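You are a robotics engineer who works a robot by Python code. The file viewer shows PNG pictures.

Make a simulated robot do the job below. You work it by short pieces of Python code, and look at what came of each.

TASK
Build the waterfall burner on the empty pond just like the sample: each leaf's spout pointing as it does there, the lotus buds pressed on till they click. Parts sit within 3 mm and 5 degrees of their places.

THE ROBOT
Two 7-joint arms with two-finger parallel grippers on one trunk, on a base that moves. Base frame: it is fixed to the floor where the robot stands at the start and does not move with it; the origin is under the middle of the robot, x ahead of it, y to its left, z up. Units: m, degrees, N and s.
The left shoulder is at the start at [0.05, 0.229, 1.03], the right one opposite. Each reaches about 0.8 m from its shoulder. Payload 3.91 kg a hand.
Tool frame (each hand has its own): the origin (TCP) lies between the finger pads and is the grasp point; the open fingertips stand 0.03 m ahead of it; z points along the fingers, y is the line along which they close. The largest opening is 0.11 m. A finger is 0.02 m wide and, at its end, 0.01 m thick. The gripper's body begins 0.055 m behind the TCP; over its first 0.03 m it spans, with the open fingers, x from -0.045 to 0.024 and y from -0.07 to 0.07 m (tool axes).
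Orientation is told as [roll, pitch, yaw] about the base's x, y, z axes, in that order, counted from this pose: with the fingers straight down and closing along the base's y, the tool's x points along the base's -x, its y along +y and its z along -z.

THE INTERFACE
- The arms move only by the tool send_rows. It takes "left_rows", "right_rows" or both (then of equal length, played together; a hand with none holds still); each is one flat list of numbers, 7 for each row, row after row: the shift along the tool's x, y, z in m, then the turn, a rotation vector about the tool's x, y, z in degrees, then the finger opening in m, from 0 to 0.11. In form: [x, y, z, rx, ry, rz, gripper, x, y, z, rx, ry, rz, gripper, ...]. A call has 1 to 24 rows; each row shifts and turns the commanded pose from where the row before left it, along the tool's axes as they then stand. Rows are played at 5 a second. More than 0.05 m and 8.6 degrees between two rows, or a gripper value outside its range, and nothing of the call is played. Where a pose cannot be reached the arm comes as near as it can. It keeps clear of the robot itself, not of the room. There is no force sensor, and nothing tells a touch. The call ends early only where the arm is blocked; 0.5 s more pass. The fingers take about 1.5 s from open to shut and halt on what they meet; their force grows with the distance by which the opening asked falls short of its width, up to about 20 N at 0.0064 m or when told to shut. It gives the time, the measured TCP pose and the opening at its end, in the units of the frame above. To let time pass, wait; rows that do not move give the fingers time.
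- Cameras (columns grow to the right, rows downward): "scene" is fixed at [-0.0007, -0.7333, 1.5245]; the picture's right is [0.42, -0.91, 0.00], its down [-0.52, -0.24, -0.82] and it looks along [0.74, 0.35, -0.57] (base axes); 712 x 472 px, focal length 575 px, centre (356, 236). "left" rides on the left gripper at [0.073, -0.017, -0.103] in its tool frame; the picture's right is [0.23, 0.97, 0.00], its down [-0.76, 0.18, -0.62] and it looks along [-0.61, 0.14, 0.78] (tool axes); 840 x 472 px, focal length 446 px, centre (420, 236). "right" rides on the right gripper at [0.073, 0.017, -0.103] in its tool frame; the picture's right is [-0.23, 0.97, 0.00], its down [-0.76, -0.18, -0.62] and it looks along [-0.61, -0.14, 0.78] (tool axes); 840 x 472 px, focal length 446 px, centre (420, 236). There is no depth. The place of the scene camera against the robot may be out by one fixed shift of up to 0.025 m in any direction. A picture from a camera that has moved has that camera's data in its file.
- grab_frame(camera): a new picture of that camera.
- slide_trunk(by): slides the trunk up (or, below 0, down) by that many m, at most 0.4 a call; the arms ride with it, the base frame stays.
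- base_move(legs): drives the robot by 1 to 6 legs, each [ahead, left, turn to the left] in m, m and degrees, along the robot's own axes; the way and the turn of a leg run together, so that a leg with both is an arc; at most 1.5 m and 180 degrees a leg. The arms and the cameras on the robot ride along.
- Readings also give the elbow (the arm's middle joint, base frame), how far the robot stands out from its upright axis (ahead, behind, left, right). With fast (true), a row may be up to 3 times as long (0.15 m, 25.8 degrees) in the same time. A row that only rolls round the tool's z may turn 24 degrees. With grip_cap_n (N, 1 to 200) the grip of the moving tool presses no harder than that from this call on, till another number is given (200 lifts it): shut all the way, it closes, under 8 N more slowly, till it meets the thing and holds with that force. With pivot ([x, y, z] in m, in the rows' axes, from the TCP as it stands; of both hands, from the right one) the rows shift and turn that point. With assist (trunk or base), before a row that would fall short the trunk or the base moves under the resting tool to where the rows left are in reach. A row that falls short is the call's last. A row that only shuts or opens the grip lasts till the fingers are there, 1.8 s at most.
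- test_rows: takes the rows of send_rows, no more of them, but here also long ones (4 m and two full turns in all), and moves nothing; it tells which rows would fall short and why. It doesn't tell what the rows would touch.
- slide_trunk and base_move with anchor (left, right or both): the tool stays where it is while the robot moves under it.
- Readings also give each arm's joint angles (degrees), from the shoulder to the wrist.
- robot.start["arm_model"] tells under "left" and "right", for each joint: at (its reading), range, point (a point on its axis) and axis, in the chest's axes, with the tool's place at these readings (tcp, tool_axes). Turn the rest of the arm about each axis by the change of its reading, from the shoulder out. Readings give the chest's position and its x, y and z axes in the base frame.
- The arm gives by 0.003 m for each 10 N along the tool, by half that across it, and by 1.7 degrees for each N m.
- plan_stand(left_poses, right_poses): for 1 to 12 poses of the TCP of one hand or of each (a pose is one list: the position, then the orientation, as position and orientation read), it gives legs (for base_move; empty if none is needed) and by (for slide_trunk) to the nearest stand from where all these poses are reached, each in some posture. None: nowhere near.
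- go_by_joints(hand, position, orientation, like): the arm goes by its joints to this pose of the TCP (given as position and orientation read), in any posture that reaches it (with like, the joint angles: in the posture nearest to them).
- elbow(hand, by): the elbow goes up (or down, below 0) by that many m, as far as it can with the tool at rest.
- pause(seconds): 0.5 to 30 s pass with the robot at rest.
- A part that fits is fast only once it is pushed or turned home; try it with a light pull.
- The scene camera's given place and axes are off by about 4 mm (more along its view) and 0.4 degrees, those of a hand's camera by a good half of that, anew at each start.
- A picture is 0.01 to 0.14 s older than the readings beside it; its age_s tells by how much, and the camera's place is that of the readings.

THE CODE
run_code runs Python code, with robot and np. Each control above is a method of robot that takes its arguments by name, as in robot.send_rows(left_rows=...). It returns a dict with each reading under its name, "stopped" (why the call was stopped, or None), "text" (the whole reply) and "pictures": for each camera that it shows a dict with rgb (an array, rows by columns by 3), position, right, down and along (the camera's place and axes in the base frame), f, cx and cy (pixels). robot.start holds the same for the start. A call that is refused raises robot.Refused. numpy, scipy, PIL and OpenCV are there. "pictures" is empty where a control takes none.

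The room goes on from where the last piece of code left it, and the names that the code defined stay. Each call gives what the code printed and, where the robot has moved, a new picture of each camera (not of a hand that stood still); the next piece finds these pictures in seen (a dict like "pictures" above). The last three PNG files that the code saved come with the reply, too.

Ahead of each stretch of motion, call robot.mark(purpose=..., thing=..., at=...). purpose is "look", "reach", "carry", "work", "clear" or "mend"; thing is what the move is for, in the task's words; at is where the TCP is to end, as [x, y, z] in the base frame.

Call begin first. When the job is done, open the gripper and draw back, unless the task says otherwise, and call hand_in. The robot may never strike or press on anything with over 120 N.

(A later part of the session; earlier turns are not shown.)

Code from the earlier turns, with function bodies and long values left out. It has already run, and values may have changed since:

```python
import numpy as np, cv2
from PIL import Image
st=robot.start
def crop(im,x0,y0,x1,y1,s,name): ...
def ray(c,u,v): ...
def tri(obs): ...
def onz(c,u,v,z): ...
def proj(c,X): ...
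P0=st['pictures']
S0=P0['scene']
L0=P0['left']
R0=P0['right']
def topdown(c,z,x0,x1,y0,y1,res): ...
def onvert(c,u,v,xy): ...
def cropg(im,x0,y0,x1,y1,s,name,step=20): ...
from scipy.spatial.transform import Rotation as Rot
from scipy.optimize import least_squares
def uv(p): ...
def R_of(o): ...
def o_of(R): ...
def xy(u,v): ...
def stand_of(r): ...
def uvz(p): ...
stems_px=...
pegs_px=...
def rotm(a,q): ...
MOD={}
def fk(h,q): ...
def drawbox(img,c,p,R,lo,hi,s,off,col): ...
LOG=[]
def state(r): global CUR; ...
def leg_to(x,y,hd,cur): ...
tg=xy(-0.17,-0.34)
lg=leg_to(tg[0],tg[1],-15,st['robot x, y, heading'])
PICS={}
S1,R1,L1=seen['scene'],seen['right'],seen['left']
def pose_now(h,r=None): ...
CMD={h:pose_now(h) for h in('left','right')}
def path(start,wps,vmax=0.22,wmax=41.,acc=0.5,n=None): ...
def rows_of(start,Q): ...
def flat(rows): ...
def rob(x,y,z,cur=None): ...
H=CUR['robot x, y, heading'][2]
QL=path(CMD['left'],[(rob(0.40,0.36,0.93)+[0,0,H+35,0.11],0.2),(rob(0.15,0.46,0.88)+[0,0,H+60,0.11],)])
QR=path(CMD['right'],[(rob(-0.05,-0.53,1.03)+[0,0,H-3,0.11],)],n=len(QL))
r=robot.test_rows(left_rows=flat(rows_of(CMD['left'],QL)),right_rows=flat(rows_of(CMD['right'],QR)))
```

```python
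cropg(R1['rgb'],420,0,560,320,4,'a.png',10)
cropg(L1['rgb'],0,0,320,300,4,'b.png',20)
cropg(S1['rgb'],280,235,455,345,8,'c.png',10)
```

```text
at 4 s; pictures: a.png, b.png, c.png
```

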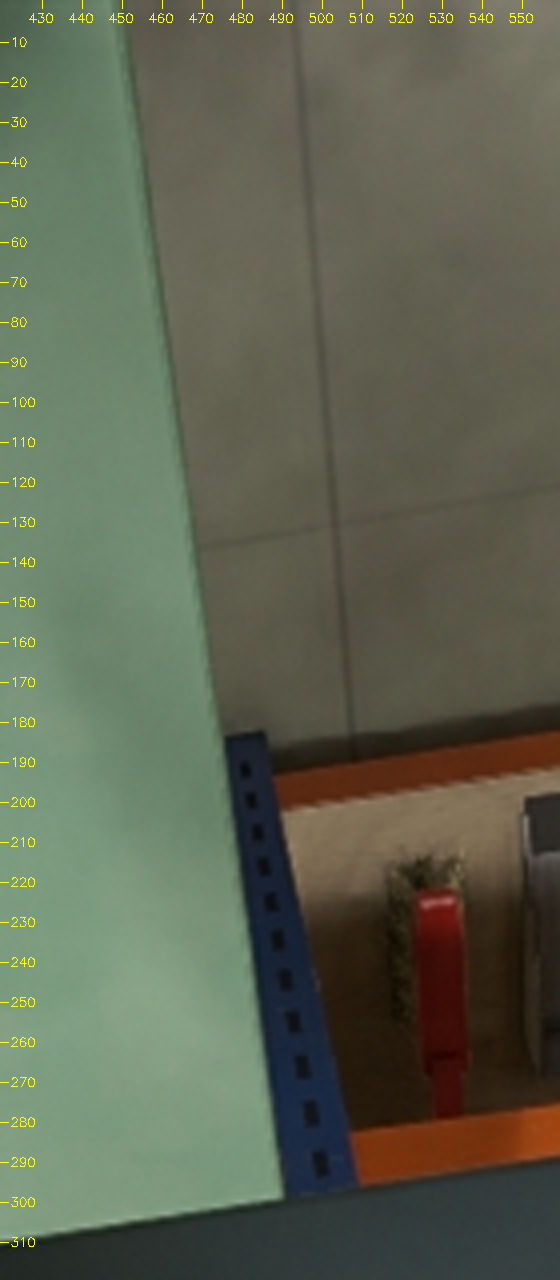

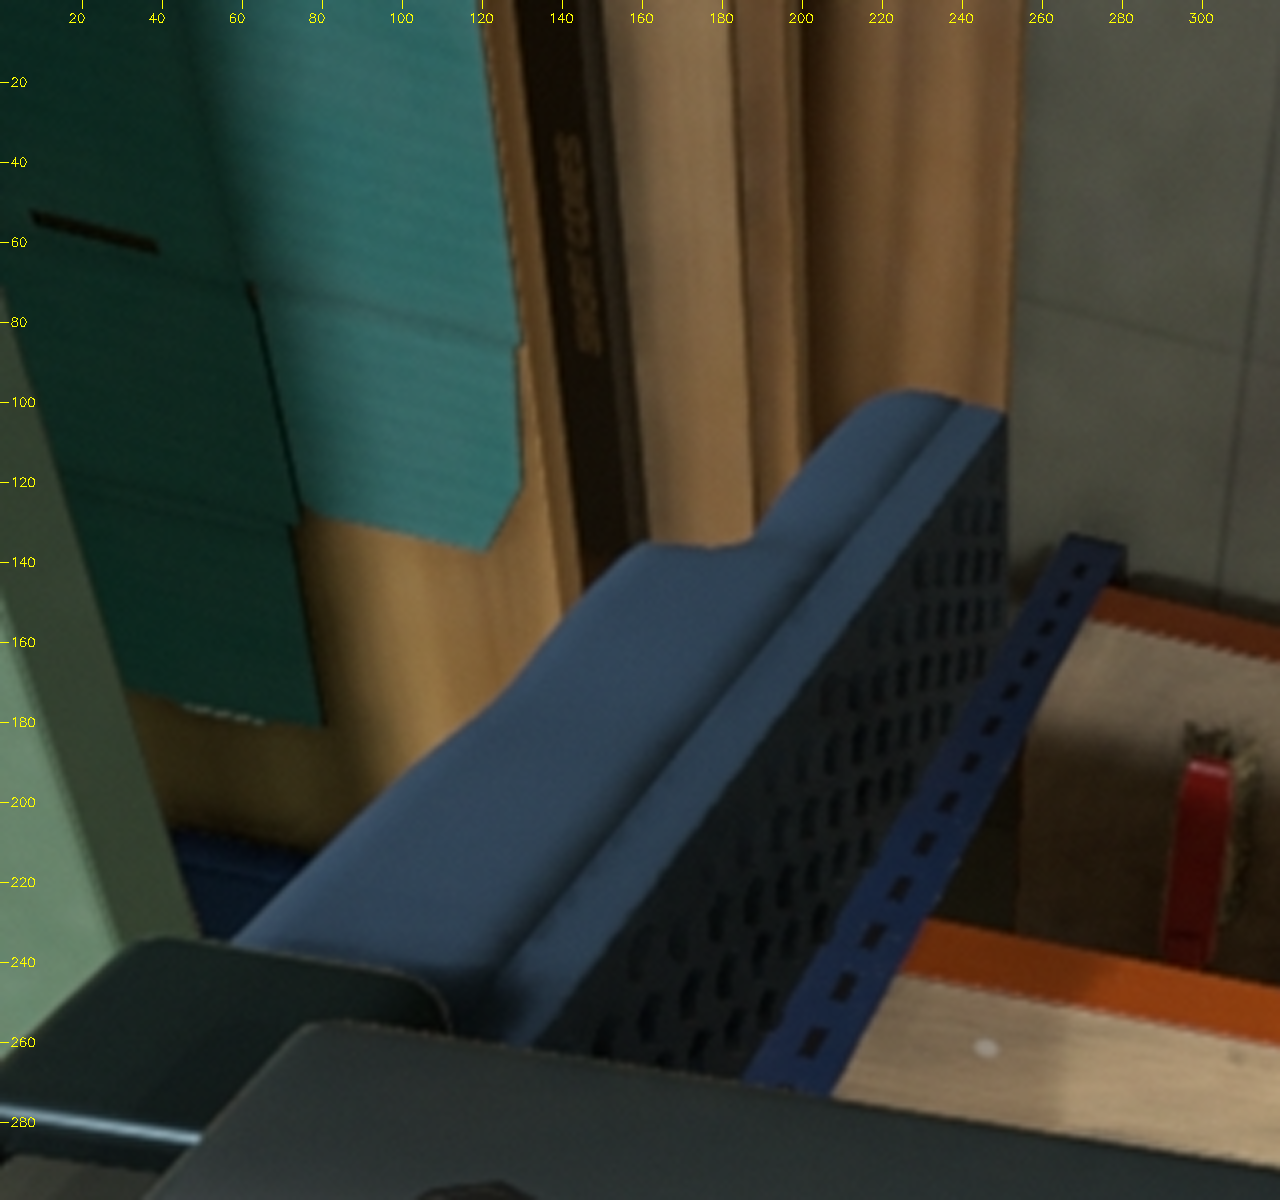

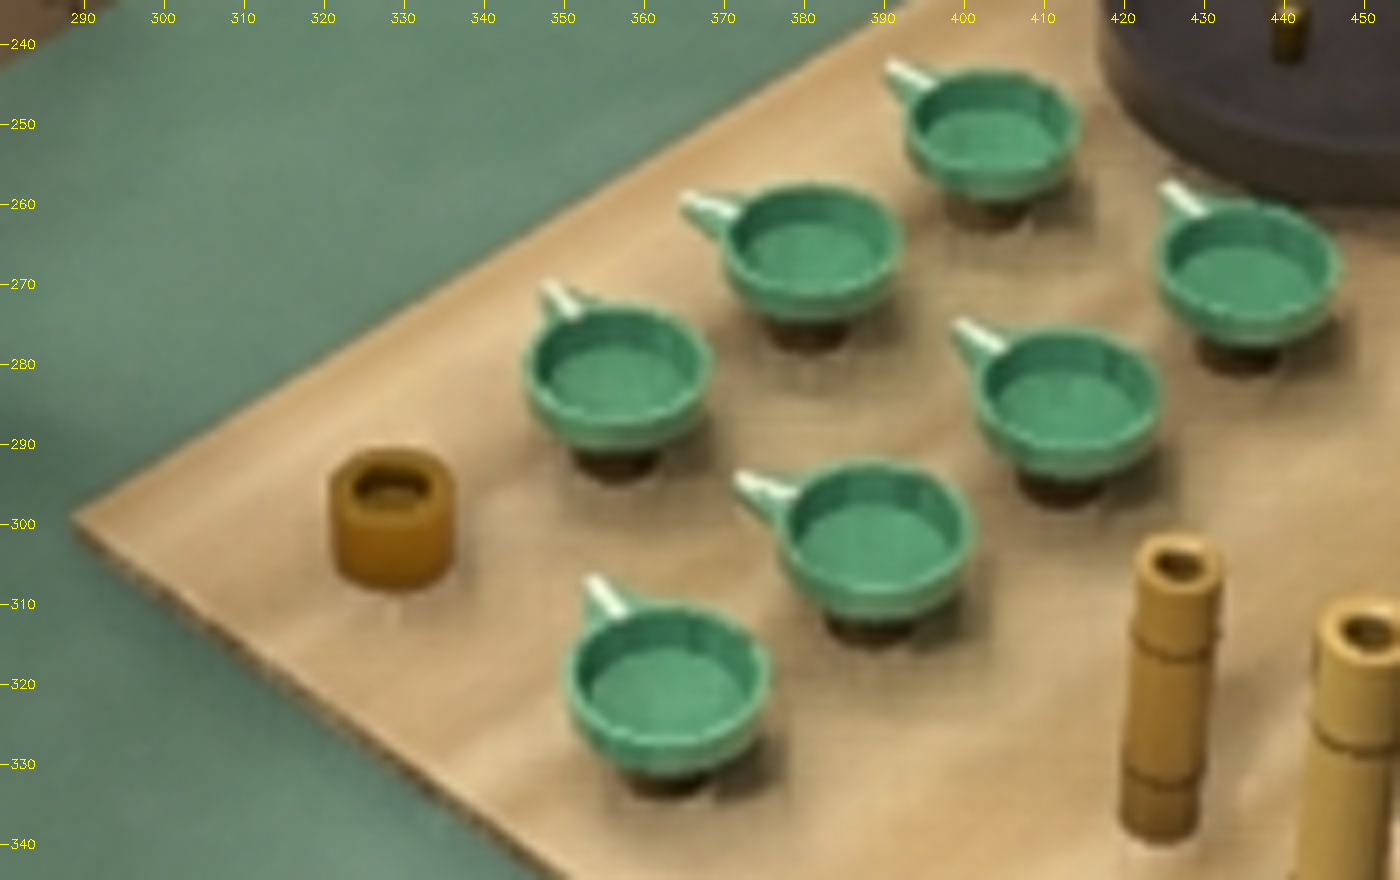

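```python
def camR(c):
    M=np.array([c['right'],c['down'],c['along']],float).T;U,_,V=np.linalg.svd(M);return U@V
def adj(c,x):
    """camera with correction x (shift and turn, in the camera's own axes)"""
    R=camR(c);p=np.array(c['position'])+R@x[:3];R=R@Rot.from_rotvec(x[3:6]).as_matrix()
    d=dict(c);d.update(position=p,right=R[:,0],down=R[:,1],along=R[:,2],cx=c['cx']-0.5,cy=c['cy']-0.5);return d
views={'S':(S0,'s'),'L0':(L0,'l'),'R0':(R0,'r'),'L1':(L1,'l'),'R1':(R1,'r')}
obs={'mat':{'R1':(204,57),'S':(288.5,299)},'cup':{'R1':(128,146),'S':(328.5,295.3)},'la':{'R1':(155.5,226),'S':(356.5,279.5)},'lb':{'R1':(56.5,238),'S':(389,300)},'lc':{'R1':(107,299),'S':(412.7,283)},
'F':{'R1':(37,368.5),'S':(468.3,281)},'corner':{'S':(175,304.5),'L0':(356,244)},'t1':{'L0':(291,149),'R0':(608,205),'S':(242.5,378)},'t2':{'L0':(177,95),'R0':(508,199),'S':(288,414)},
'f_stool':{'L1':(651,141),'S':(185,274)},'f_post':{'R1':(486,182.5),'L1':(281.5,136)},'f_tile':{'R1':(503,130),'L1':(311,88)},'f_leg':{'L0':(388,19),'R0':(562,38)}}
known=[(np.array(st['right_position'])+R_of(st['right_orientation'])@[0,-0.061,0.03],(222,440.5)),(np.array(CUR['right_position'])+R_of(CUR['right_orientation'])@[0,-0.061,0.03],(259.5,210.5))]
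names=list(obs);X0=np.array([tri([(views[v][0],*q) for v,q in obs[n].items()])[0] for n in names])
def res(x):
    cs={'s':x[:6],'l':x[6:12],'r':x[12:18]};X=x[18+6*4:].reshape(-1,3);out=[x[:3]/0.015,x[3:6]/0.005,x[6:9]/0.002,x[9:12]/0.004,x[12:15]/0.002,x[15:18]/0.004]
    C={'S':adj(S0,cs['s'])}
    for i,v in enumerate(['L0','R0','L1','R1']):
        e=x[18+6*i:24+6*i];C[v]=adj(views[v][0],cs[views[v][1]]+e);out+=[e[:3]/0.002,e[3:]/0.002]
    for n,P in zip(names,X):
        for v,q in obs[n].items():out.append((proj(C[v],P)-q)/0.8)
        if n.startswith('f_'):out.append([P[2]/0.002])
    for P,q in known:out.append((proj(C['S'],P)-q)/2.)
    out.append([(X[names.index('mat')][2]-X[names.index('corner')][2]-0.004)/0.001])
    return np.concatenate(out)
s=least_squares(res,np.r_[np.zeros(42),X0.ravel()]);print(s.cost,np.round(s.x[:18],4),camR(S0)@s.x[:3])
XB=dict(zip(names,s.x[42:].reshape(-1,3)))
for n in names:print(n,np.round(XB[n],4))
SC=adj(S0,s.x[:6]);zm=XB['mat'][2]
R1c=adj(R1,s.x[12:18]+s.x[36:42]);L1c=adj(L1,s.x[6:12]+s.x[30:36])
a=onz(R1c,450,0,zm-0.004);b=onz(R1c,490,298,zm-0.004);print(a,b,np.degrees(np.arctan2(*(b-a)[1::-1])))
c=onz(SC,467,138.5,zm-.004);print(c,np.degrees(np.arctan2(*(c-XB['corner'])[1::-1])))
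```

```text
11.333226768693104 [ 0.0068 -0.0012  0.0086 -0.0029 -0.0019  0.0063 -0.0013  0.0003  0.
 -0.0011  0.0029 -0.0012  0.0008  0.0018  0.0009 -0.0044 -0.0034 -0.0013] [ 0.00992159 -0.00291841 -0.00399099]
mat [ 0.6844 -0.2821  0.808 ]
cup [ 0.7016 -0.3561  0.8307]
la [ 0.7551 -0.3869  0.8373]
lb [ 0.728  -0.4628  0.8364]
lc [ 0.7903 -0.4853  0.8372]
F [ 0.8094 -0.5826  0.862 ]
corner [ 0.5904 -0.0911  0.8035]
t1 [ 0.6276 -0.1881  0.6043]
t2 [ 0.5884 -0.3178  0.6043]
f_stool [ 1.4094e+00  7.1310e-01 -2.0000e-04]
f_post [ 1.3631e+00 -2.7950e-01  1.0000e-04]
f_tile [ 1.2354e+00 -1.7630e-01  1.0000e-04]
f_leg [ 5.954e-01 -1.040e-01  3.000e-04]
[ 0.72964536 -0.13205039  0.80398923] [ 0.97691661 -0.21006761  0.80398923] -17.511146573025847
[ 1.48792552 -0.39284412  0.80398923] -18.5833127912153
at 4 s; pictures: none, as the robot has not moved
```

```python
th=np.radians(-17.8);eu=np.array([np.cos(th),np.sin(th)]);ev=np.array([np.sin(th),-np.cos(th)]);O=np.array([0.590,-0.091]);A0=-17.8
def W(u,v,h):return np.r_[xy(u,v),zm+h]
LAY={}
for k,(b,t_) in stems_px.items():
    p=onz(SC,*b,zm);q=onvert(SC,*t_,p[:2]);LAY[k]=q;print(k,uvz(q))
for h in [0.03,0.05,0.07,0.09]:print('G',uvz(onz(SC,501,252,zm+h)))
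PEG0=np.array([onz(SC,*q,zm+0.006) for q in pegs_px]);print([uvz(p) for p in PEG0])
p=onz(SC,572.5,238,zm);q=onvert(SC,575,227.5,p[:2]);print('plinth',uvz(q),uvz(onz(SC,504.5,198,q[2])),uvz(onz(SC,626,185,q[2])))
zp=q[2]+0.006;SS=[]
for b,t_ in [((548.3,197),(562.8,128)),((567.5,200.3),(582,139)),((581.5,196.5),(596,145.5)),((590,189.5),(602,148))]:
    p=onz(SC,*b,zp);q=onvert(SC,*t_,p[:2]);SS.append(q);print('ss',uvz(q))
for k,b,t_ in [('cone',(641,207),(645.3,194)),('ybud',(618.3,214.5),(620.3,204.5)),('wbud',(518.7,174.5),(520,165)),('pbud',(491.5,181.5),(492.5,171.5))]:
    p=onz(SC,*b,zm);q=onvert(SC,*t_,p[:2]);LAY[k]=q;print(k,uvz(q))
print('rim',[uvz(onz(SC,*q,zp+0.012)) for q in [(525,183),(535,197),(560,206),(580,206),(600,197),(611,183)]])
print('post',uv(XB['f_post']),'leg',uv(XB['f_leg']))
for z in [0.1,0.13,0.16]:print('bottom shelf',uv(onz(L1c,255,0,z)),uv(onz(L1c,251,100,z)))
for z in [0.41]:print('mid shelf',uv(onz(L1c,198,0,z)),uv(onz(L1c,202,110,z)))
for z in [0.59]:print('top shelf',uv(onz(L1c,128,0,z)),uv(onz(L1c,144,145,z)))
print('robot',uv(CUR['robot x, y, heading']))
```

```text
A [0.241 0.396 0.071]
B [0.192 0.47  0.133]
C [0.254 0.473 0.092]
D [0.313 0.474 0.153]
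E [0.374 0.477 0.112]
F [0.361 0.4   0.051]
G [0.502 0.385 0.03 ]
G [0.477 0.397 0.05 ]
G [0.452 0.409 0.07 ]
G [0.427 0.421 0.09 ]
[array([0.481, 0.257, 0.006]), array([0.494, 0.295, 0.006]), array([0.533, 0.311, 0.006]), array([0.574, 0.313, 0.006]), array([0.614, 0.303, 0.006]), array([0.638, 0.27 , 0.006]), array([0.612, 0.238, 0.006]), array([0.52 , 0.214, 0.006]), array([0.565, 0.211, 0.006]), array([0.54 , 0.256, 0.006])]
plinth [0.685 0.453 0.027] [0.689 0.282 0.027] [0.931 0.462 0.027]
ss [0.75  0.356 0.201]
ss [0.766 0.395 0.183]
ss [0.803 0.414 0.16 ]
ss [0.845 0.414 0.139]
cone [0.905 0.514 0.035]
ybud [0.839 0.486 0.026]
wbud [0.853 0.228 0.027]
pbud [0.777 0.196 0.028]
rim [array([0.751, 0.296, 0.045]), array([0.711, 0.343, 0.045]), array([0.713, 0.401, 0.045]), array([0.742, 0.433, 0.045]), array([0.807, 0.449, 0.045]), array([0.883, 0.442, 0.045])]
post [ 0.794 -0.057] leg [0.009 0.011]
bottom shelf [0.45  0.003] [0.665 0.   ]
bottom shelf [ 0.442 -0.005] [ 0.65  -0.008]
bottom shelf [ 0.434 -0.013] [ 0.636 -0.016]
mid shelf [ 0.387 -0.004] [ 0.552 -0.006]
top shelf [ 0.352 -0.002] [ 0.522 -0.002]
robot [-0.163 -0.338]
at 4 s; pictures: none, as the robot has not moved
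```

```python
QR=path(CMD['right'],[(rob(0.06,-0.50,1.0)+[0,0,H-68,0.11],)],n=len(QL))
r=robot.test_rows(left_rows=flat(rows_of(CMD['left'],QL)),right_rows=flat(rows_of(CMD['right'],QR)));print(r['text'])
```

```text
every row is in reach
at 4 s; pictures: scene
```

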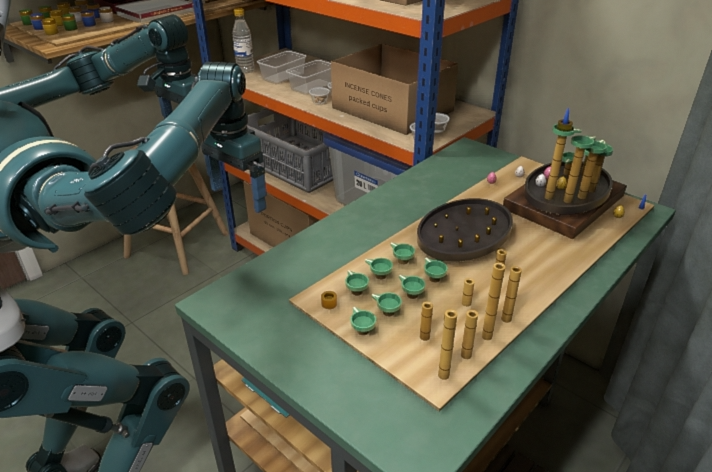

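```python
robot.mark(purpose='reach',thing='the empty pond and the parts',at=[float(x) for x in QR[-1,:3]])
r=state(robot.send_rows(left_rows=flat(rows_of(CMD['left'],QL)),right_rows=flat(rows_of(CMD['right'],QR))));print(r['text'])
CMD['left']=QL[-1].copy();CMD['right']=QR[-1].copy();print(np.round(CMD['left'],4),np.round(CMD['right'],4))
```

```text
time: 7.8
left_position: [0.8028, 0.6861, 0.8794]
left_orientation: [-0.2, 0.0, 44.7]
left_gripper_width: 0.1102
left_joint angles: [92.5, 133.2, -81.6, 138.5, 96.6, -97.9, 65.5]
left_elbow: [0.5192, 0.7728, 1.0258]
right_position: [0.4677, -0.2183, 1.0005]
right_orientation: [0.1, 0.1, -83.0]
right_gripper_width: 0.11
right_joint angles: [83.4, 146.7, -54.6, 125.2, -65.6, 111.8, -127.2]
right_elbow: [0.2385, -0.067, 1.0701]
left joints allow a turn about the tool's z of: [230.0, -110.0]
right joints allow a turn about the tool's z of: [300.0, -40.0]
trunk travel left (down, up): [-0.25, 0.253]
robot x, y, heading: [0.5382, 0.281, -14.9]
stands out: [0.295, 0.295, 0.53, 0.549]
chest position: [0.5381, 0.2837, 1.0304]
chest axes: [[0.965, -0.2622, -0.0001], [0.2622, 0.965, -0.0001], [0.0001, 0.0, 1.0]]
[ 0.801   0.6869  0.88    0.      0.     45.1     0.11  ] [  0.4672  -0.2177   1.       0.       0.     -82.9      0.11  ]
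at 8 s; pictures: scene, right, left
```

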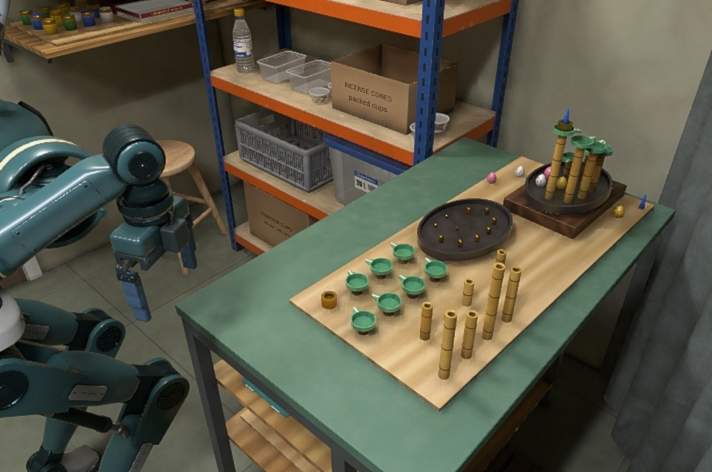

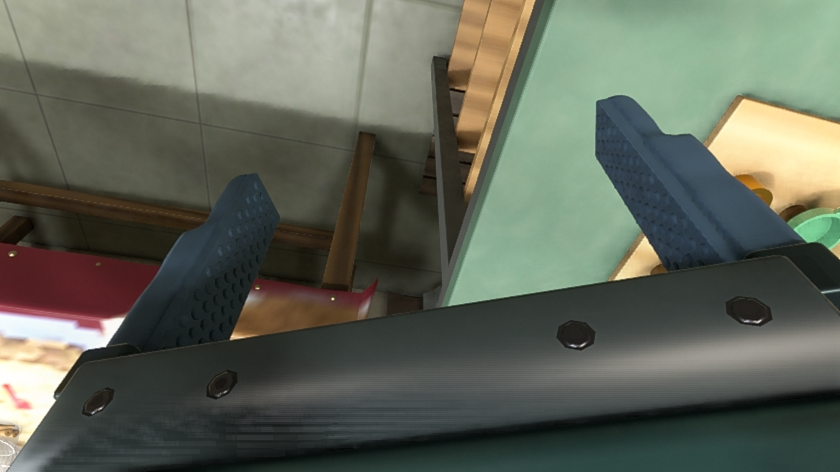

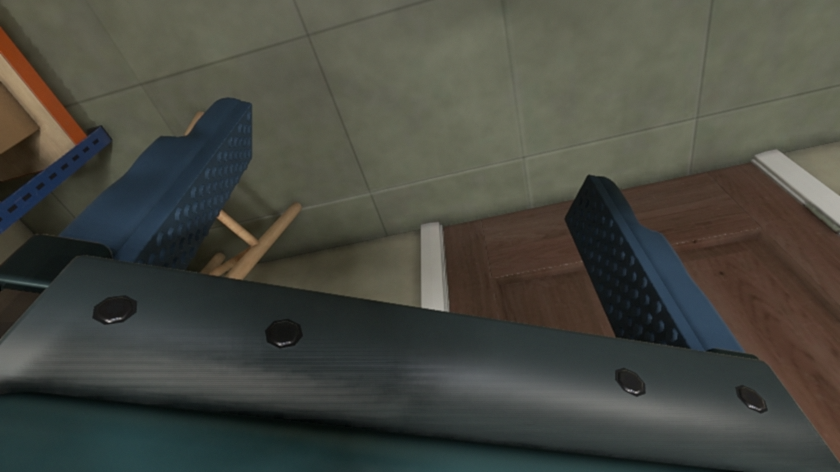

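```python
PICS['p2']=dict(seen)
def scam(pic):
    d=dict(SC);d['rgb']=pic['rgb'];return d
def overlay(pic,r,x0,y0,x1,y1,s,name,gam=0.6):
    c=scam(pic);img=cv2.resize(np.ascontiguousarray(c['rgb'][y0:y1,x0:x1]),None,fx=s,fy=s,interpolation=cv2.INTER_CUBIC)
    img=(255*(img/255.)**gam).astype(np.uint8);raw=img.copy();off=np.array([x0,y0])
    p=np.array(r['right_position']);R=R_of(r['right_orientation']);w=r['right_gripper_width']/2
    drawbox(img,c,p,R,(-0.024,-0.05,-0.10),(0.024,0.05,-0.055),s,off,(255,255,0))
    drawbox(img,c,p,R,(-0.045,-0.02,-0.10),(-0.024,0.02,-0.055),s,off,(0,255,255))
    for sg in (1,-1):drawbox(img,c,p,R,(-0.01,sg*w,-0.055),(0.01,sg*(w+0.01),0.03),s,off,(255,0,0))
    for X in [p+R@[0.073,0.017,-0.103],p+R@[0,0,-0.19]]:
        q=(proj(c,X)-off+0.5)*s;cv2.circle(img,tuple(q.astype(int)),4,(255,0,255),-1)
    Image.fromarray(np.hstack([raw,img])).save(name)
overlay(seen['scene'],CUR,80,110,220,335,5,'a.png')
```

```text
at 8 s; pictures: a.png
```

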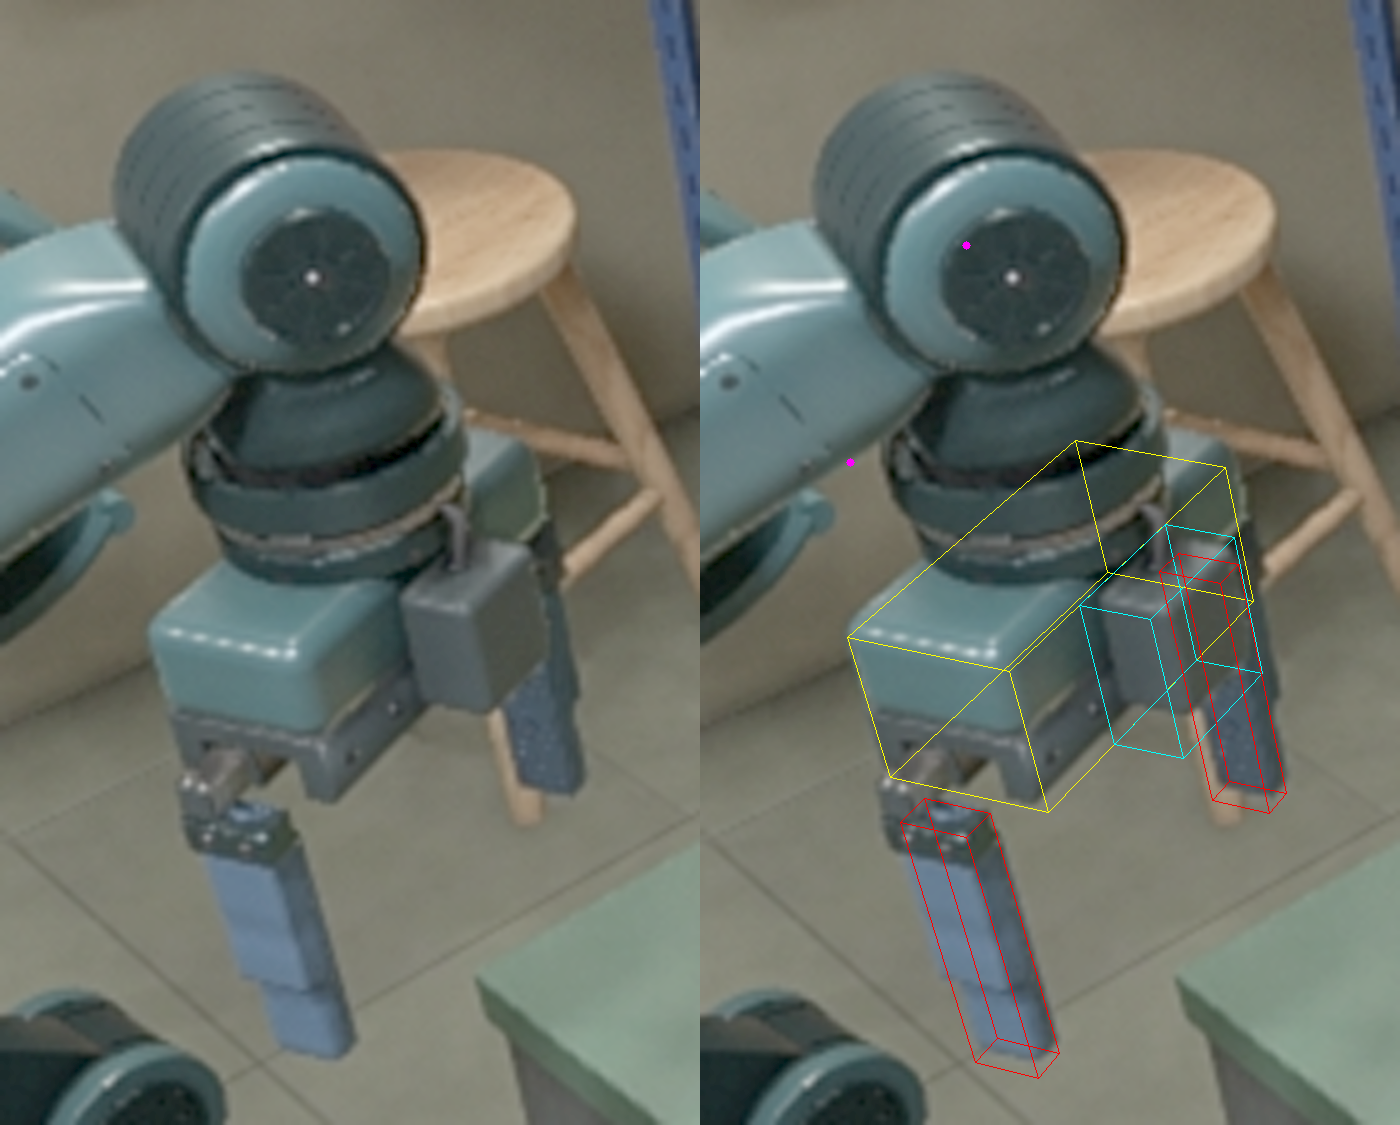

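```python
def chest_of(u,v,az,dz=0):
    return np.r_[xy(u,v),1.03+dz],Rot.from_euler('z',A0-az,degrees=True).as_matrix()
def chest_now(r=None):
    r=r or CUR;M=np.array(r['chest axes']).T;U,_,V=np.linalg.svd(M);return np.array(r['chest position']),U@V
def fkw(q,ch,h='right'):
    p,R,P,A=fk(h,q);return ch[0]+ch[1]@p,ch[1]@R,ch[0]+P@ch[1].T,A@ch[1].T
def ori(phi,tilt=0,roll=0):
    """phi: azimuth the camera looks in (clockwise from the table's long axis); tilt>0 lifts the camera side"""
    return [roll,tilt,A0-phi]
def ik(p,R,ch,q0,w=0.002,h='right'):
    m=MOD[h]
    def f(q):
        a,B,_,_=fkw(q,ch,h);return np.r_[(a-p)*1000,np.degrees(Rot.from_matrix(R.T@B).as_rotvec())*3,(q-q0)*w]
    s=least_squares(f,np.clip(q0,m['rng'][:,0]+.01,m['rng'][:,1]-.01),bounds=(m['rng'][:,0],m['rng'][:,1]));return s.x,np.linalg.norm(s.fun[:6])
def cyl(c,r,z0,z1,n=12,dz=0.008):
    a=np.linspace(0,2*np.pi,n,endpoint=False);return np.array([[c[0]+r*np.cos(t),c[1]+r*np.sin(t),z] for z in np.linspace(z0,z1,max(2,int((z1-z0)/dz)+1)) for t in a])
def sample_cloud(SSx,plinth,rimc):
    O_={}
    for i,q in enumerate(SSx):
        O_['stem%d'%(i+1)]=cyl(q,0.0105,zm+0.03,q[2]-0.012);O_['leaf%d'%(i+1)]=cyl(q,0.024,q[2]-0.013,q[2],24)
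    O_['top']=np.vstack([cyl(SSx[0],0.015,SSx[0][2],SSx[0][2]+0.016),cyl(SSx[0],0.004,SSx[0][2],SSx[0][2]+0.048)])
    u0,u1,v0,v1,h=plinth
    O_['plinth']=np.array([W(u,v,h) for u in np.arange(u0,u1,0.005) for v in (v0,v1)]+[W(u0,v,h) for v in np.arange(v0,v1,0.005)])
    cu,cv_,a,b,h=rimc
    O_['rim']=np.array([W(cu+a*np.cos(t),cv_+b*np.sin(t),h) for t in np.linspace(0,2*np.pi,150)])
    return O_
off=np.mean([SS[i][:2]-PEG0[i][:2] for i in range(4)],0)
SSx=[np.r_[PEG0[i][:2]+off,zm+0.201-0.0205*i] for i in range(7)]
OBS=sample_cloud(SSx,(0.685,0.935,0.282,0.462,0.028),(0.82,0.368,0.118,0.083,0.046))
def dseg(X,a,b):
    d=b-a;t=np.clip((X-a)@d/(d@d),0,1);return np.linalg.norm(X-a-t[:,None]*d,axis=1)
def dbox(Xl,lo,hi):
    d=np.maximum(np.array(lo)-Xl,Xl-np.array(hi));return np.linalg.norm(np.maximum(d,0),axis=1)+np.minimum(d.max(1),0)
def dcyl(X,c,ax,r,hl):
    d=X-c;z=d@ax;rr=np.linalg.norm(d-z[:,None]*ax,axis=1);e=np.stack([rr-r,np.abs(z)-hl],1);return np.linalg.norm(np.maximum(e,0),axis=1)+np.minimum(e.max(1),0)
def handboxes(g):
    w=g/2
    return {'body':((-0.025,-0.051,-0.102),(0.025,0.051,-0.055)),'bump':((-0.046,-0.02,-0.102),(-0.024,0.02,-0.065)),'cam':((0.05,-0.012,-0.145),(0.11,0.046,-0.085)),
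    'f+':((-0.01,w,-0.06),(0.01,w+0.014,0.0)),'f-':((-0.01,-w-0.014,-0.06),(0.01,-w,0.0)),'t+':((-0.01,w,0),(0.01,w+0.01,0.03)),'t-':((-0.01,-w-0.01,0),(0.01,-w,0.03))}
import itertools
def clear_hand(p,R,g,O_,floor=True):
    out=[]
    for n,X in O_.items():
        Xl=(X-p)@R
        for k,(lo,hi) in handboxes(g).items():out.append((dbox(Xl,lo,hi).min(),k,n))
        out.append((dcyl(X,p-0.135*R[:,2],R[:,2],0.037,0.035).min(),'j7',n))
    if floor:
        for k,(lo,hi) in handboxes(g).items():
            if k[0]!='t':out.append(((p+np.array(list(itertools.product(*zip(lo,hi))))@R.T)[:,2].min()-zm,k,'mat'))
    return out
def clear_arm(q,ch,O_):
    p,R,P,A=fkw(q,ch);out=[]
    for n,X in O_.items():
        mid=P[3]+0.55*(P[5]-P[3])
        out+=[(dseg(X,P[1],P[3]).min()-0.052,'upper',n),(np.linalg.norm(X-P[3],axis=1).min()-0.068,'elbow',n),(dseg(X,P[3],mid).min()-0.043,'fore1',n),(dseg(X,mid,P[5]).min()-0.036,'fore2',n),(dcyl(X,P[5],A[5],0.033,0.04).min(),'wrist',n)]
    return out
def worst(L,n=3):return [(round(float(d),3),a,b) for d,a,b in sorted(L)[:n]]
ch=chest_of(0.485,-0.307,0,0)
for name,tgt,g,ext in [('cone',W(0.905,0.514,0.016),0.03,0.022),('ybud',W(0.839,0.486,0.013),0.04,0.02)]:
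  for el in [25,35,45,55]:
    for az in [-10,-5,0,5,10,15]:
        R=R_of(ori(180+az,90-el));p=tgt-ext*R[:,2];Wr=p-0.19*R[:,2];Sh=ch[0]+ch[1]@[0.05,-0.229,0]
        D=np.linalg.norm(Wr-Sh)
        if D>0.61:continue
        q,e=ik(p,R,ch,np.array([90,85,-90,30,-90,60,-70.]),0.02)
        print(name,el,az,round(D,3),round(e,1),np.round(q),worst(clear_hand(p,R,g,OBS),2),worst(clear_arm(q,ch,OBS),1))
```

```text
cone 25 10 0.599 0.1 [ 51.  84. -82.  31.   7.  44. -91.] [(-0.006, 'body', 'rim'), (-0.001, 'body', 'plinth')] [(0.03, 'wrist', 'plinth')]
cone 25 15 0.584 0.1 [  67.   89. -100.   42.   12.   34.  -92.] [(-0.011, 'body', 'rim'), (-0.002, 'body', 'plinth')] [(0.021, 'wrist', 'rim')]
cone 35 10 0.602 0.0 [ 60.  82. -79.  28. -21.  48. -73.] [(-0.001, 'body', 'rim'), (0.012, 'body', 'plinth')] [(0.013, 'fore2', 'leaf2')]
cone 35 15 0.589 0.0 [ 71.  87. -94.  38. -21.  38. -67.] [(-0.004, 'body', 'rim'), (0.007, 'bump', 'plinth')] [(0.009, 'fore2', 'leaf2')]
cone 45 15 0.6 0.0 [ 72.  82. -84.  30. -46.  49. -53.] [(0.007, 'body', 'rim'), (0.011, 'body', 'leaf4')] [(-0.012, 'fore2', 'leaf2')]
ybud 25 -5 0.604 0.1 [  48.   87.  -95.   25.   24.   68. -103.] [(-0.007, 'f-', 'plinth'), (-0.004, 'body', 'plinth')] [(0.042, 'wrist', 'plinth')]
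ybud 25 0 0.588 0.0 [ 163.  112. -138.   39.  -59.   63.  -79.] [(-0.006, 'body', 'rim'), (-0.004, 'f-', 'plinth')] [(0.04, 'wrist', 'plinth')]
ybud 25 5 0.572 0.0 [ 149.  113. -133.   49.  -53.   53.  -73.] [(-0.011, 'body', 'rim'), (-0.006, 'bump', 'plinth')] [(0.035, 'wrist', 'plinth')]
ybud 25 10 0.557 0.0 [ 140.  114. -130.   56.  -52.   44.  -68.] [(-0.017, 'body', 'rim'), (-0.01, 'bump', 'plinth')] [(0.033, 'wrist', 'plinth')]
ybud 25 15 0.542 0.0 [ 134.  115. -128.   63.  -54.   35.  -61.] [(-0.017, 'body', 'rim'), (-0.01, 'bump', 'plinth')] [(0.032, 'wrist', 'plinth')]
ybud 35 -5 0.601 0.1 [  68.   89. -103.   29.   -1.   64.  -92.] [(-0.006, 'f-', 'plinth'), (-0.002, 't-', 'plinth')] [(0.063, 'wrist', 'plinth')]
ybud 35 0 0.586 0.1 [  98.   95. -122.   41.  -14.   54.  -85.] [(-0.005, 'body', 'rim'), (-0.004, 'f-', 'plinth')] [(0.059, 'wrist', 'plinth')]
ybud 35 5 0.572 0.0 [ 116.  101. -126.   49.  -34.   48.  -72.] [(-0.007, 'body', 'rim'), (-0.002, 't-', 'plinth')] [(0.053, 'wrist', 'leaf2')]
ybud 35 10 0.558 0.0 [ 114.  105. -122.   56.  -43.   42.  -63.] [(-0.007, 'body', 'rim'), (-0.005, 'f-', 'rim')] [(0.046, 'wrist', 'leaf2')]
ybud 35 15 0.545 0.0 [ 110.  106. -118.   62.  -49.   36.  -53.] [(-0.006, 'body', 'rim'), (-0.006, 'f-', 'rim')] [(0.04, 'wrist', 'leaf2')]
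ybud 45 -5 0.601 0.0 [ 74.  88. -96.  29. -26.  65. -80.] [(-0.005, 'f-', 'plinth'), (-0.004, 't-', 'plinth')] [(0.051, 'fore2', 'leaf2')]
ybud 45 0 0.588 0.0 [  87.   93. -106.   39.  -32.   58.  -72.] [(-0.004, 'f-', 'plinth'), (-0.003, 't-', 'plinth')] [(0.042, 'wrist', 'leaf2')]
ybud 45 5 0.576 0.0 [  94.   97. -108.   47.  -40.   52.  -63.] [(-0.004, 't-', 'plinth'), (-0.002, 'f-', 'plinth')] [(0.031, 'wrist', 'leaf2')]
ybud 45 10 0.564 0.0 [  96.   99. -108.   53.  -48.   47.  -54.] [(-0.005, 'f-', 'rim'), (-0.003, 't-', 'plinth')] [(0.023, 'wrist', 'leaf2')]
ybud 45 15 0.553 0.0 [  95.  101. -106.   58.  -55.   42.  -44.] [(-0.007, 'f-', 'rim'), (-0.003, 't-', 'plinth')] [(0.017, 'wrist', 'leaf2')]
ybud 55 -5 0.604 0.0 [ 76.  84. -86.  25. -48.  71. -72.] [(-0.004, 't-', 'plinth'), (-0.002, 'f-', 'plinth')] [(0.027, 'fore2', 'leaf2')]
ybud 55 0 0.594 0.0 [ 82.  89. -94.  35. -49.  65. -63.] [(-0.004, 't-', 'plinth'), (-0.003, 'f-', 'plinth')] [(0.026, 'wrist', 'leaf2')]
ybud 55 5 0.584 0.0 [ 86.  92. -97.  42. -54.  60. -55.] [(-0.004, 't-', 'plinth'), (-0.001, 'f-', 'plinth')] [(0.016, 'wrist', 'leaf2')]
ybud 55 10 0.575 0.0 [ 88.  94. -98.  47. -59.  56. -46.] [(-0.004, 't-', 'plinth'), (-0.003, 'f-', 'rim')] [(0.008, 'wrist', 'leaf2')]
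ybud 55 15 0.566 0.0 [ 89.  96. -98.  52. -64.  53. -37.] [(-0.005, 'f-', 'rim'), (-0.003, 't-', 'plinth')] [(0.001, 'wrist', 'leaf2')]
at 8 s; pictures: none, as the robot has not moved
```

```python
L2c=adj(seen['left'],s.x[6:12]) if False else adj(seen['left'],np.array([-0.0013,0.0003,0,-0.0011,0.0029,-0.0012]))
print('left post',uv(onz(SC,236,250,0)),uv(onz(L2c,101,127,0)),'stool',uv(XB['f_stool']))
tg=xy(0.484,-0.309)
lg=leg_to(tg[0],tg[1],A0-1,CUR['robot x, y, heading']);print(lg)
robot.mark(purpose='reach',thing='the empty pond',at=[float(x) for x in rob(0.06,-0.50,1.0,[tg[0],tg[1],A0-1])])
b0=np.array(CUR['robot x, y, heading'])
r=state(robot.base_move(legs=[lg]));print(r['text']);print(uv(r['robot x, y, heading']),uvz(r['right_position']))
```

```text
left post [ 0.781 -0.99 ] [ 0.79  -0.989] stool [ 0.534 -1.016]
[0.6465880972537874, -0.040088641325212, -3.9000000000000004]
time: 11.5
left_position: [1.4338, 0.4389, 0.8791]
left_orientation: [-0.1, 0.1, 40.8]
left_gripper_width: 0.1102
left_joint angles: [92.4, 133.2, -81.5, 138.5, 96.7, -98.0, 65.6]
left_elbow: [1.1573, 0.5457, 1.0252]
right_position: [1.0391, -0.4399, 1.0001]
right_orientation: [0.1, 0.0, -86.9]
right_gripper_width: 0.11
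right_joint angles: [83.3, 146.7, -54.6, 125.2, -65.6, 111.8, -127.2]
right_elbow: [0.8213, -0.2716, 1.0718]
trunk travel left (down, up): [-0.251, 0.252]
robot x, y, heading: [1.1426, 0.0538, -19.5]
stands out: [0.295, 0.295, 0.531, 0.549]
chest position: [1.1416, 0.0536, 1.03]
chest axes: [[0.945, -0.3272, -0.0001], [0.3272, 0.945, -0.0002], [0.0001, 0.0001, 1.0]]
[ 0.482 -0.307] [0.534 0.195 0.192]
at 12 s; pictures: scene, right, left
```

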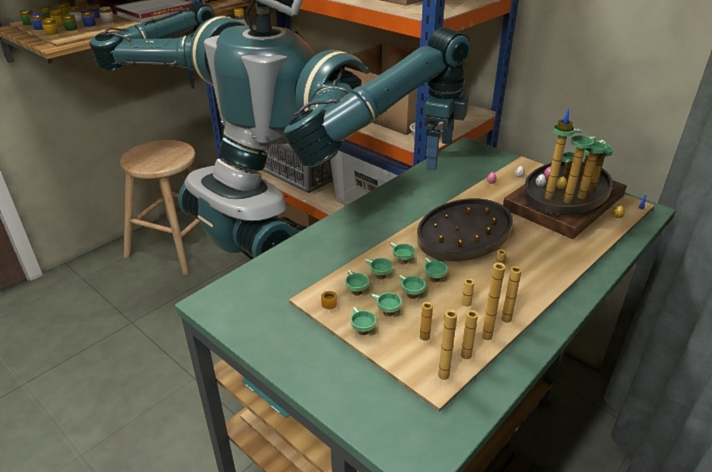

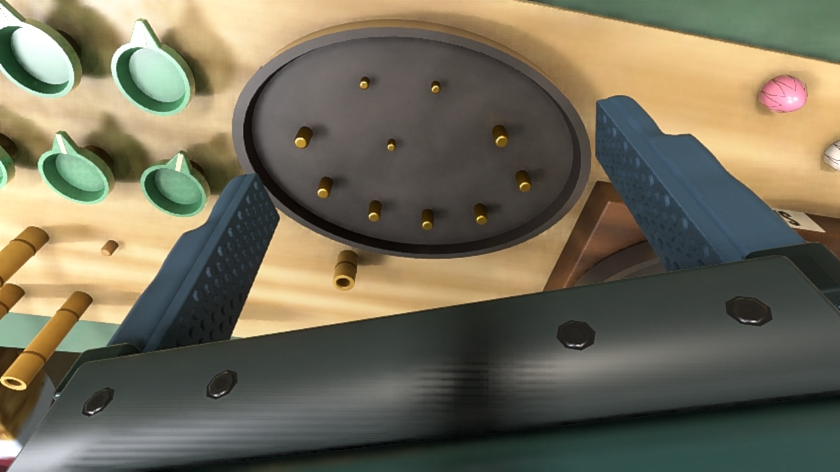

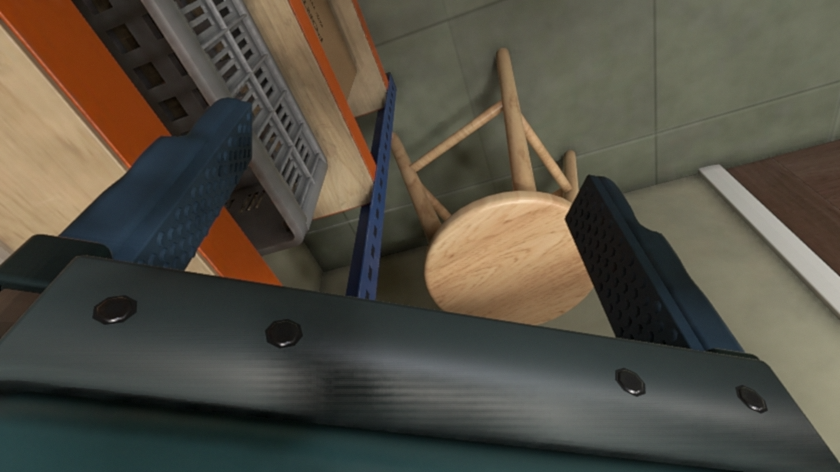

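```python
def rebase(b0,b1):
    dth=b1[2]-b0[2];Rz=Rot.from_euler('z',dth,degrees=True).as_matrix()[:2,:2]
    for h in CMD:
        CMD[h][:2]=np.array(b1[:2])+Rz@(CMD[h][:2]-b0[:2]);CMD[h][5]+=dth
rebase(b0,np.array(CUR['robot x, y, heading']));print(np.round(CMD['right'],4))
PICS['p3']=dict(seen);RD3=CUR
R3=seen['right'];print({k:v for k,v in R3.items() if k!='rgb'})
cropg(R3['rgb'],280,60,550,300,5,'a.png',10)
cropg(R3['rgb'],0,0,260,400,3,'b.png',20)
cropg(R3['rgb'],700,40,840,260,5,'c.png',10)
for i in range(3):
    g=robot.grab_frame(camera='right');print(g['text'], g['pictures']['right']['position'])
```

```text
[  1.0318  -0.4376   1.       0.       0.     -87.5      0.11  ]
{'position': array([ 1.0512, -0.367 ,  1.1029]), 'right': array([ 0.9853, -0.171 ,  0.002 ]), 'down': array([-0.1352, -0.7717,  0.6214]), 'along': array([-0.1047, -0.6125, -0.7835]), 'f': 445.9, 'cx': 420.0, 'cy': 236.0, 'age_s': 0.044}
taken [ 1.0512 -0.367   1.1029]
taken [ 1.0512 -0.367   1.1029]
taken [ 1.0512 -0.367   1.1029]
at 12 s; pictures: a.png, b.png, c.png
```

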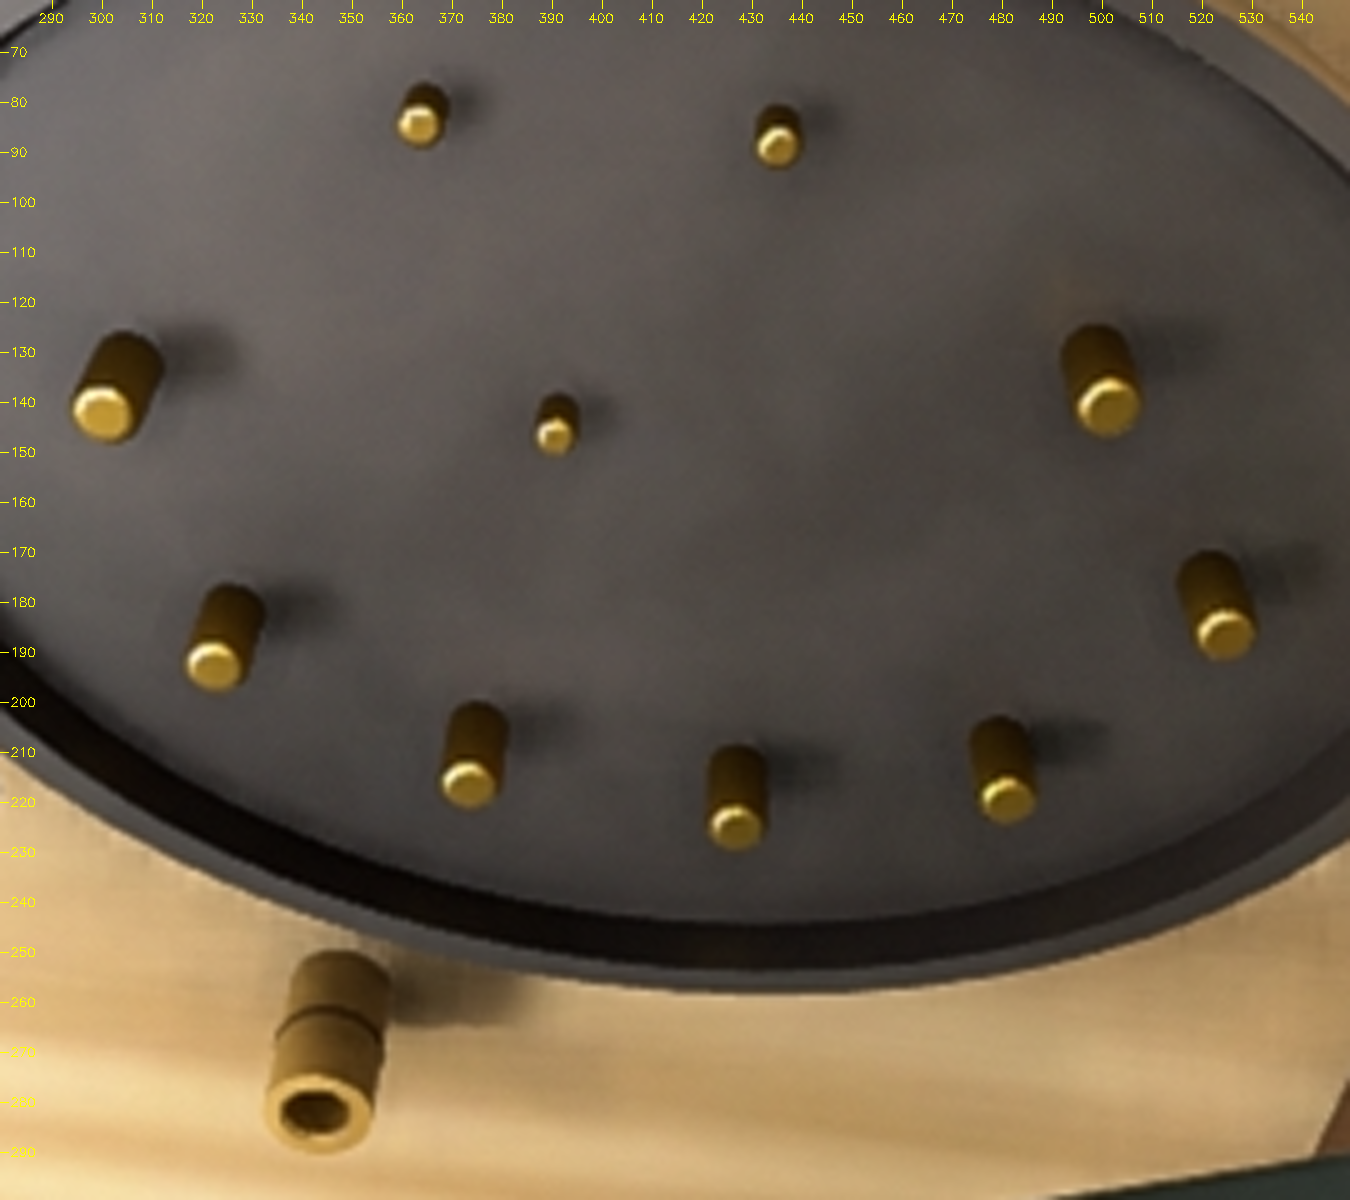

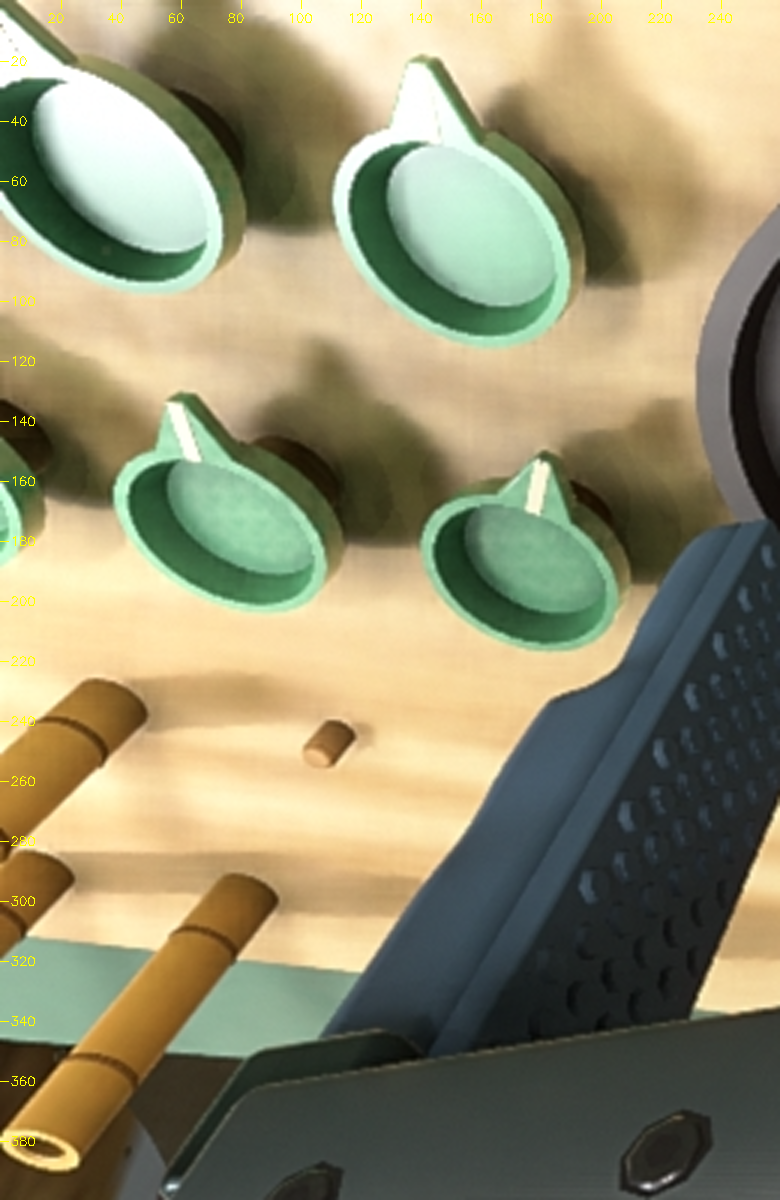

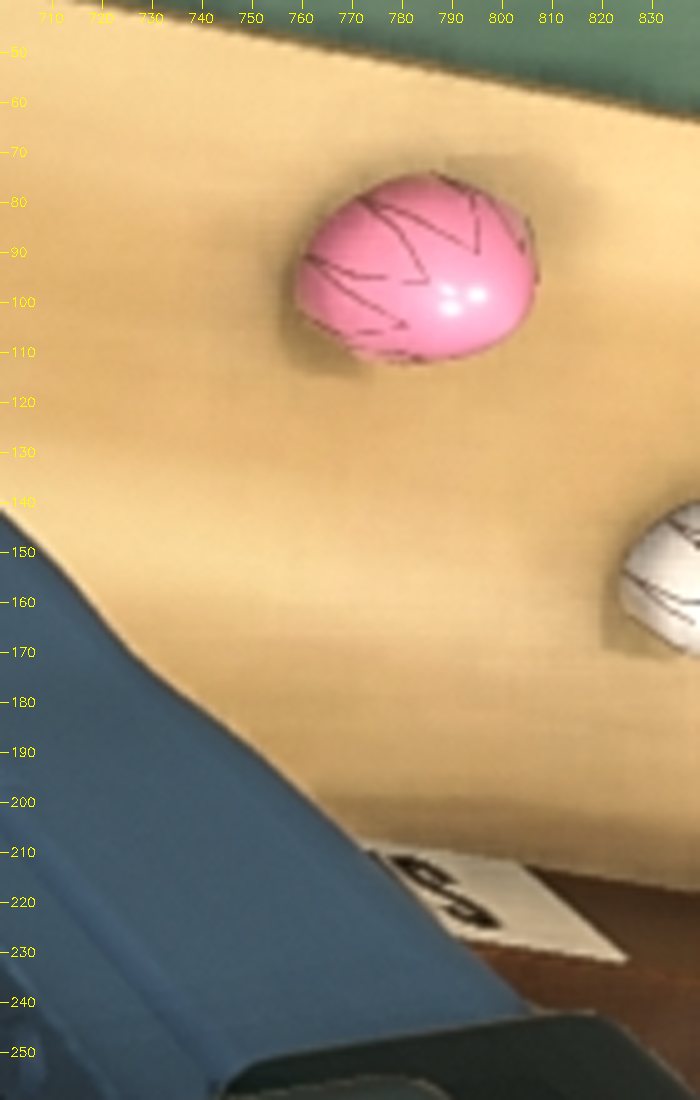

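```python
for nm,P in [('p0',P0),('p1',PICS['p1']),('p2',PICS['p2']),('p3',PICS['p3'])]:
    Rr=camR(P['right']);Rl=camR(P['left']);print(nm,np.round(Rr.T@(P['left']['position']-P['right']['position']),4),np.round(np.degrees(Rot.from_matrix(Rr.T@Rl).as_rotvec()),2),P['right']['position'][2],P['left']['position'][2])
for r,P in [(st,P0),(LOG[0],PICS['p1']),(LOG[1],PICS['p2']),(LOG[2],PICS['p3'])]:
    R=R_of(r['right_orientation']);p=np.array(r['right_position']);c=P['right']
    print(np.round(R.T@(c['position']-p),4),np.round((R.T@camR(c)).T.ravel(),4))
```

```text
p0 [0.2792 0.0355 0.0235] [ 1.000e-02  1.644e+01 -2.056e+01] 1.0963 1.0999
p1 [0.2799 0.0348 0.0258] [  0.06  16.28 -20.59] 1.0967 1.0987
p2 [ 0.204  -0.697  -0.3988] [-1.100e-01  9.569e+01 -1.205e+02] 1.103 0.9817
p3 [ 0.2062 -0.6956 -0.3976] [-1.0000e-02  9.5550e+01 -1.2037e+02] 1.1029 0.9826
[ 0.0731  0.0173 -0.1037] [-0.2285  0.9735  0.0021 -0.7618 -0.1775 -0.6231 -0.6062 -0.1439  0.7822]
[ 0.073   0.0164 -0.1035] [-0.2267  0.974  -0.0018 -0.7615 -0.1784 -0.6231 -0.6072 -0.1399  0.7821]
[ 0.0726  0.0175 -0.1023] [-2.263e-01  9.741e-01 -3.000e-04 -7.611e-01 -1.770e-01 -6.240e-01
 -6.078e-01 -1.410e-01  7.814e-01]
[ 0.0721  0.0162 -0.1028] [-2.240e-01  9.746e-01 -3.000e-04 -7.633e-01 -1.757e-01 -6.217e-01
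 -6.060e-01 -1.390e-01  7.832e-01]
at 12 s; pictures: none, as the robot has not moved
```

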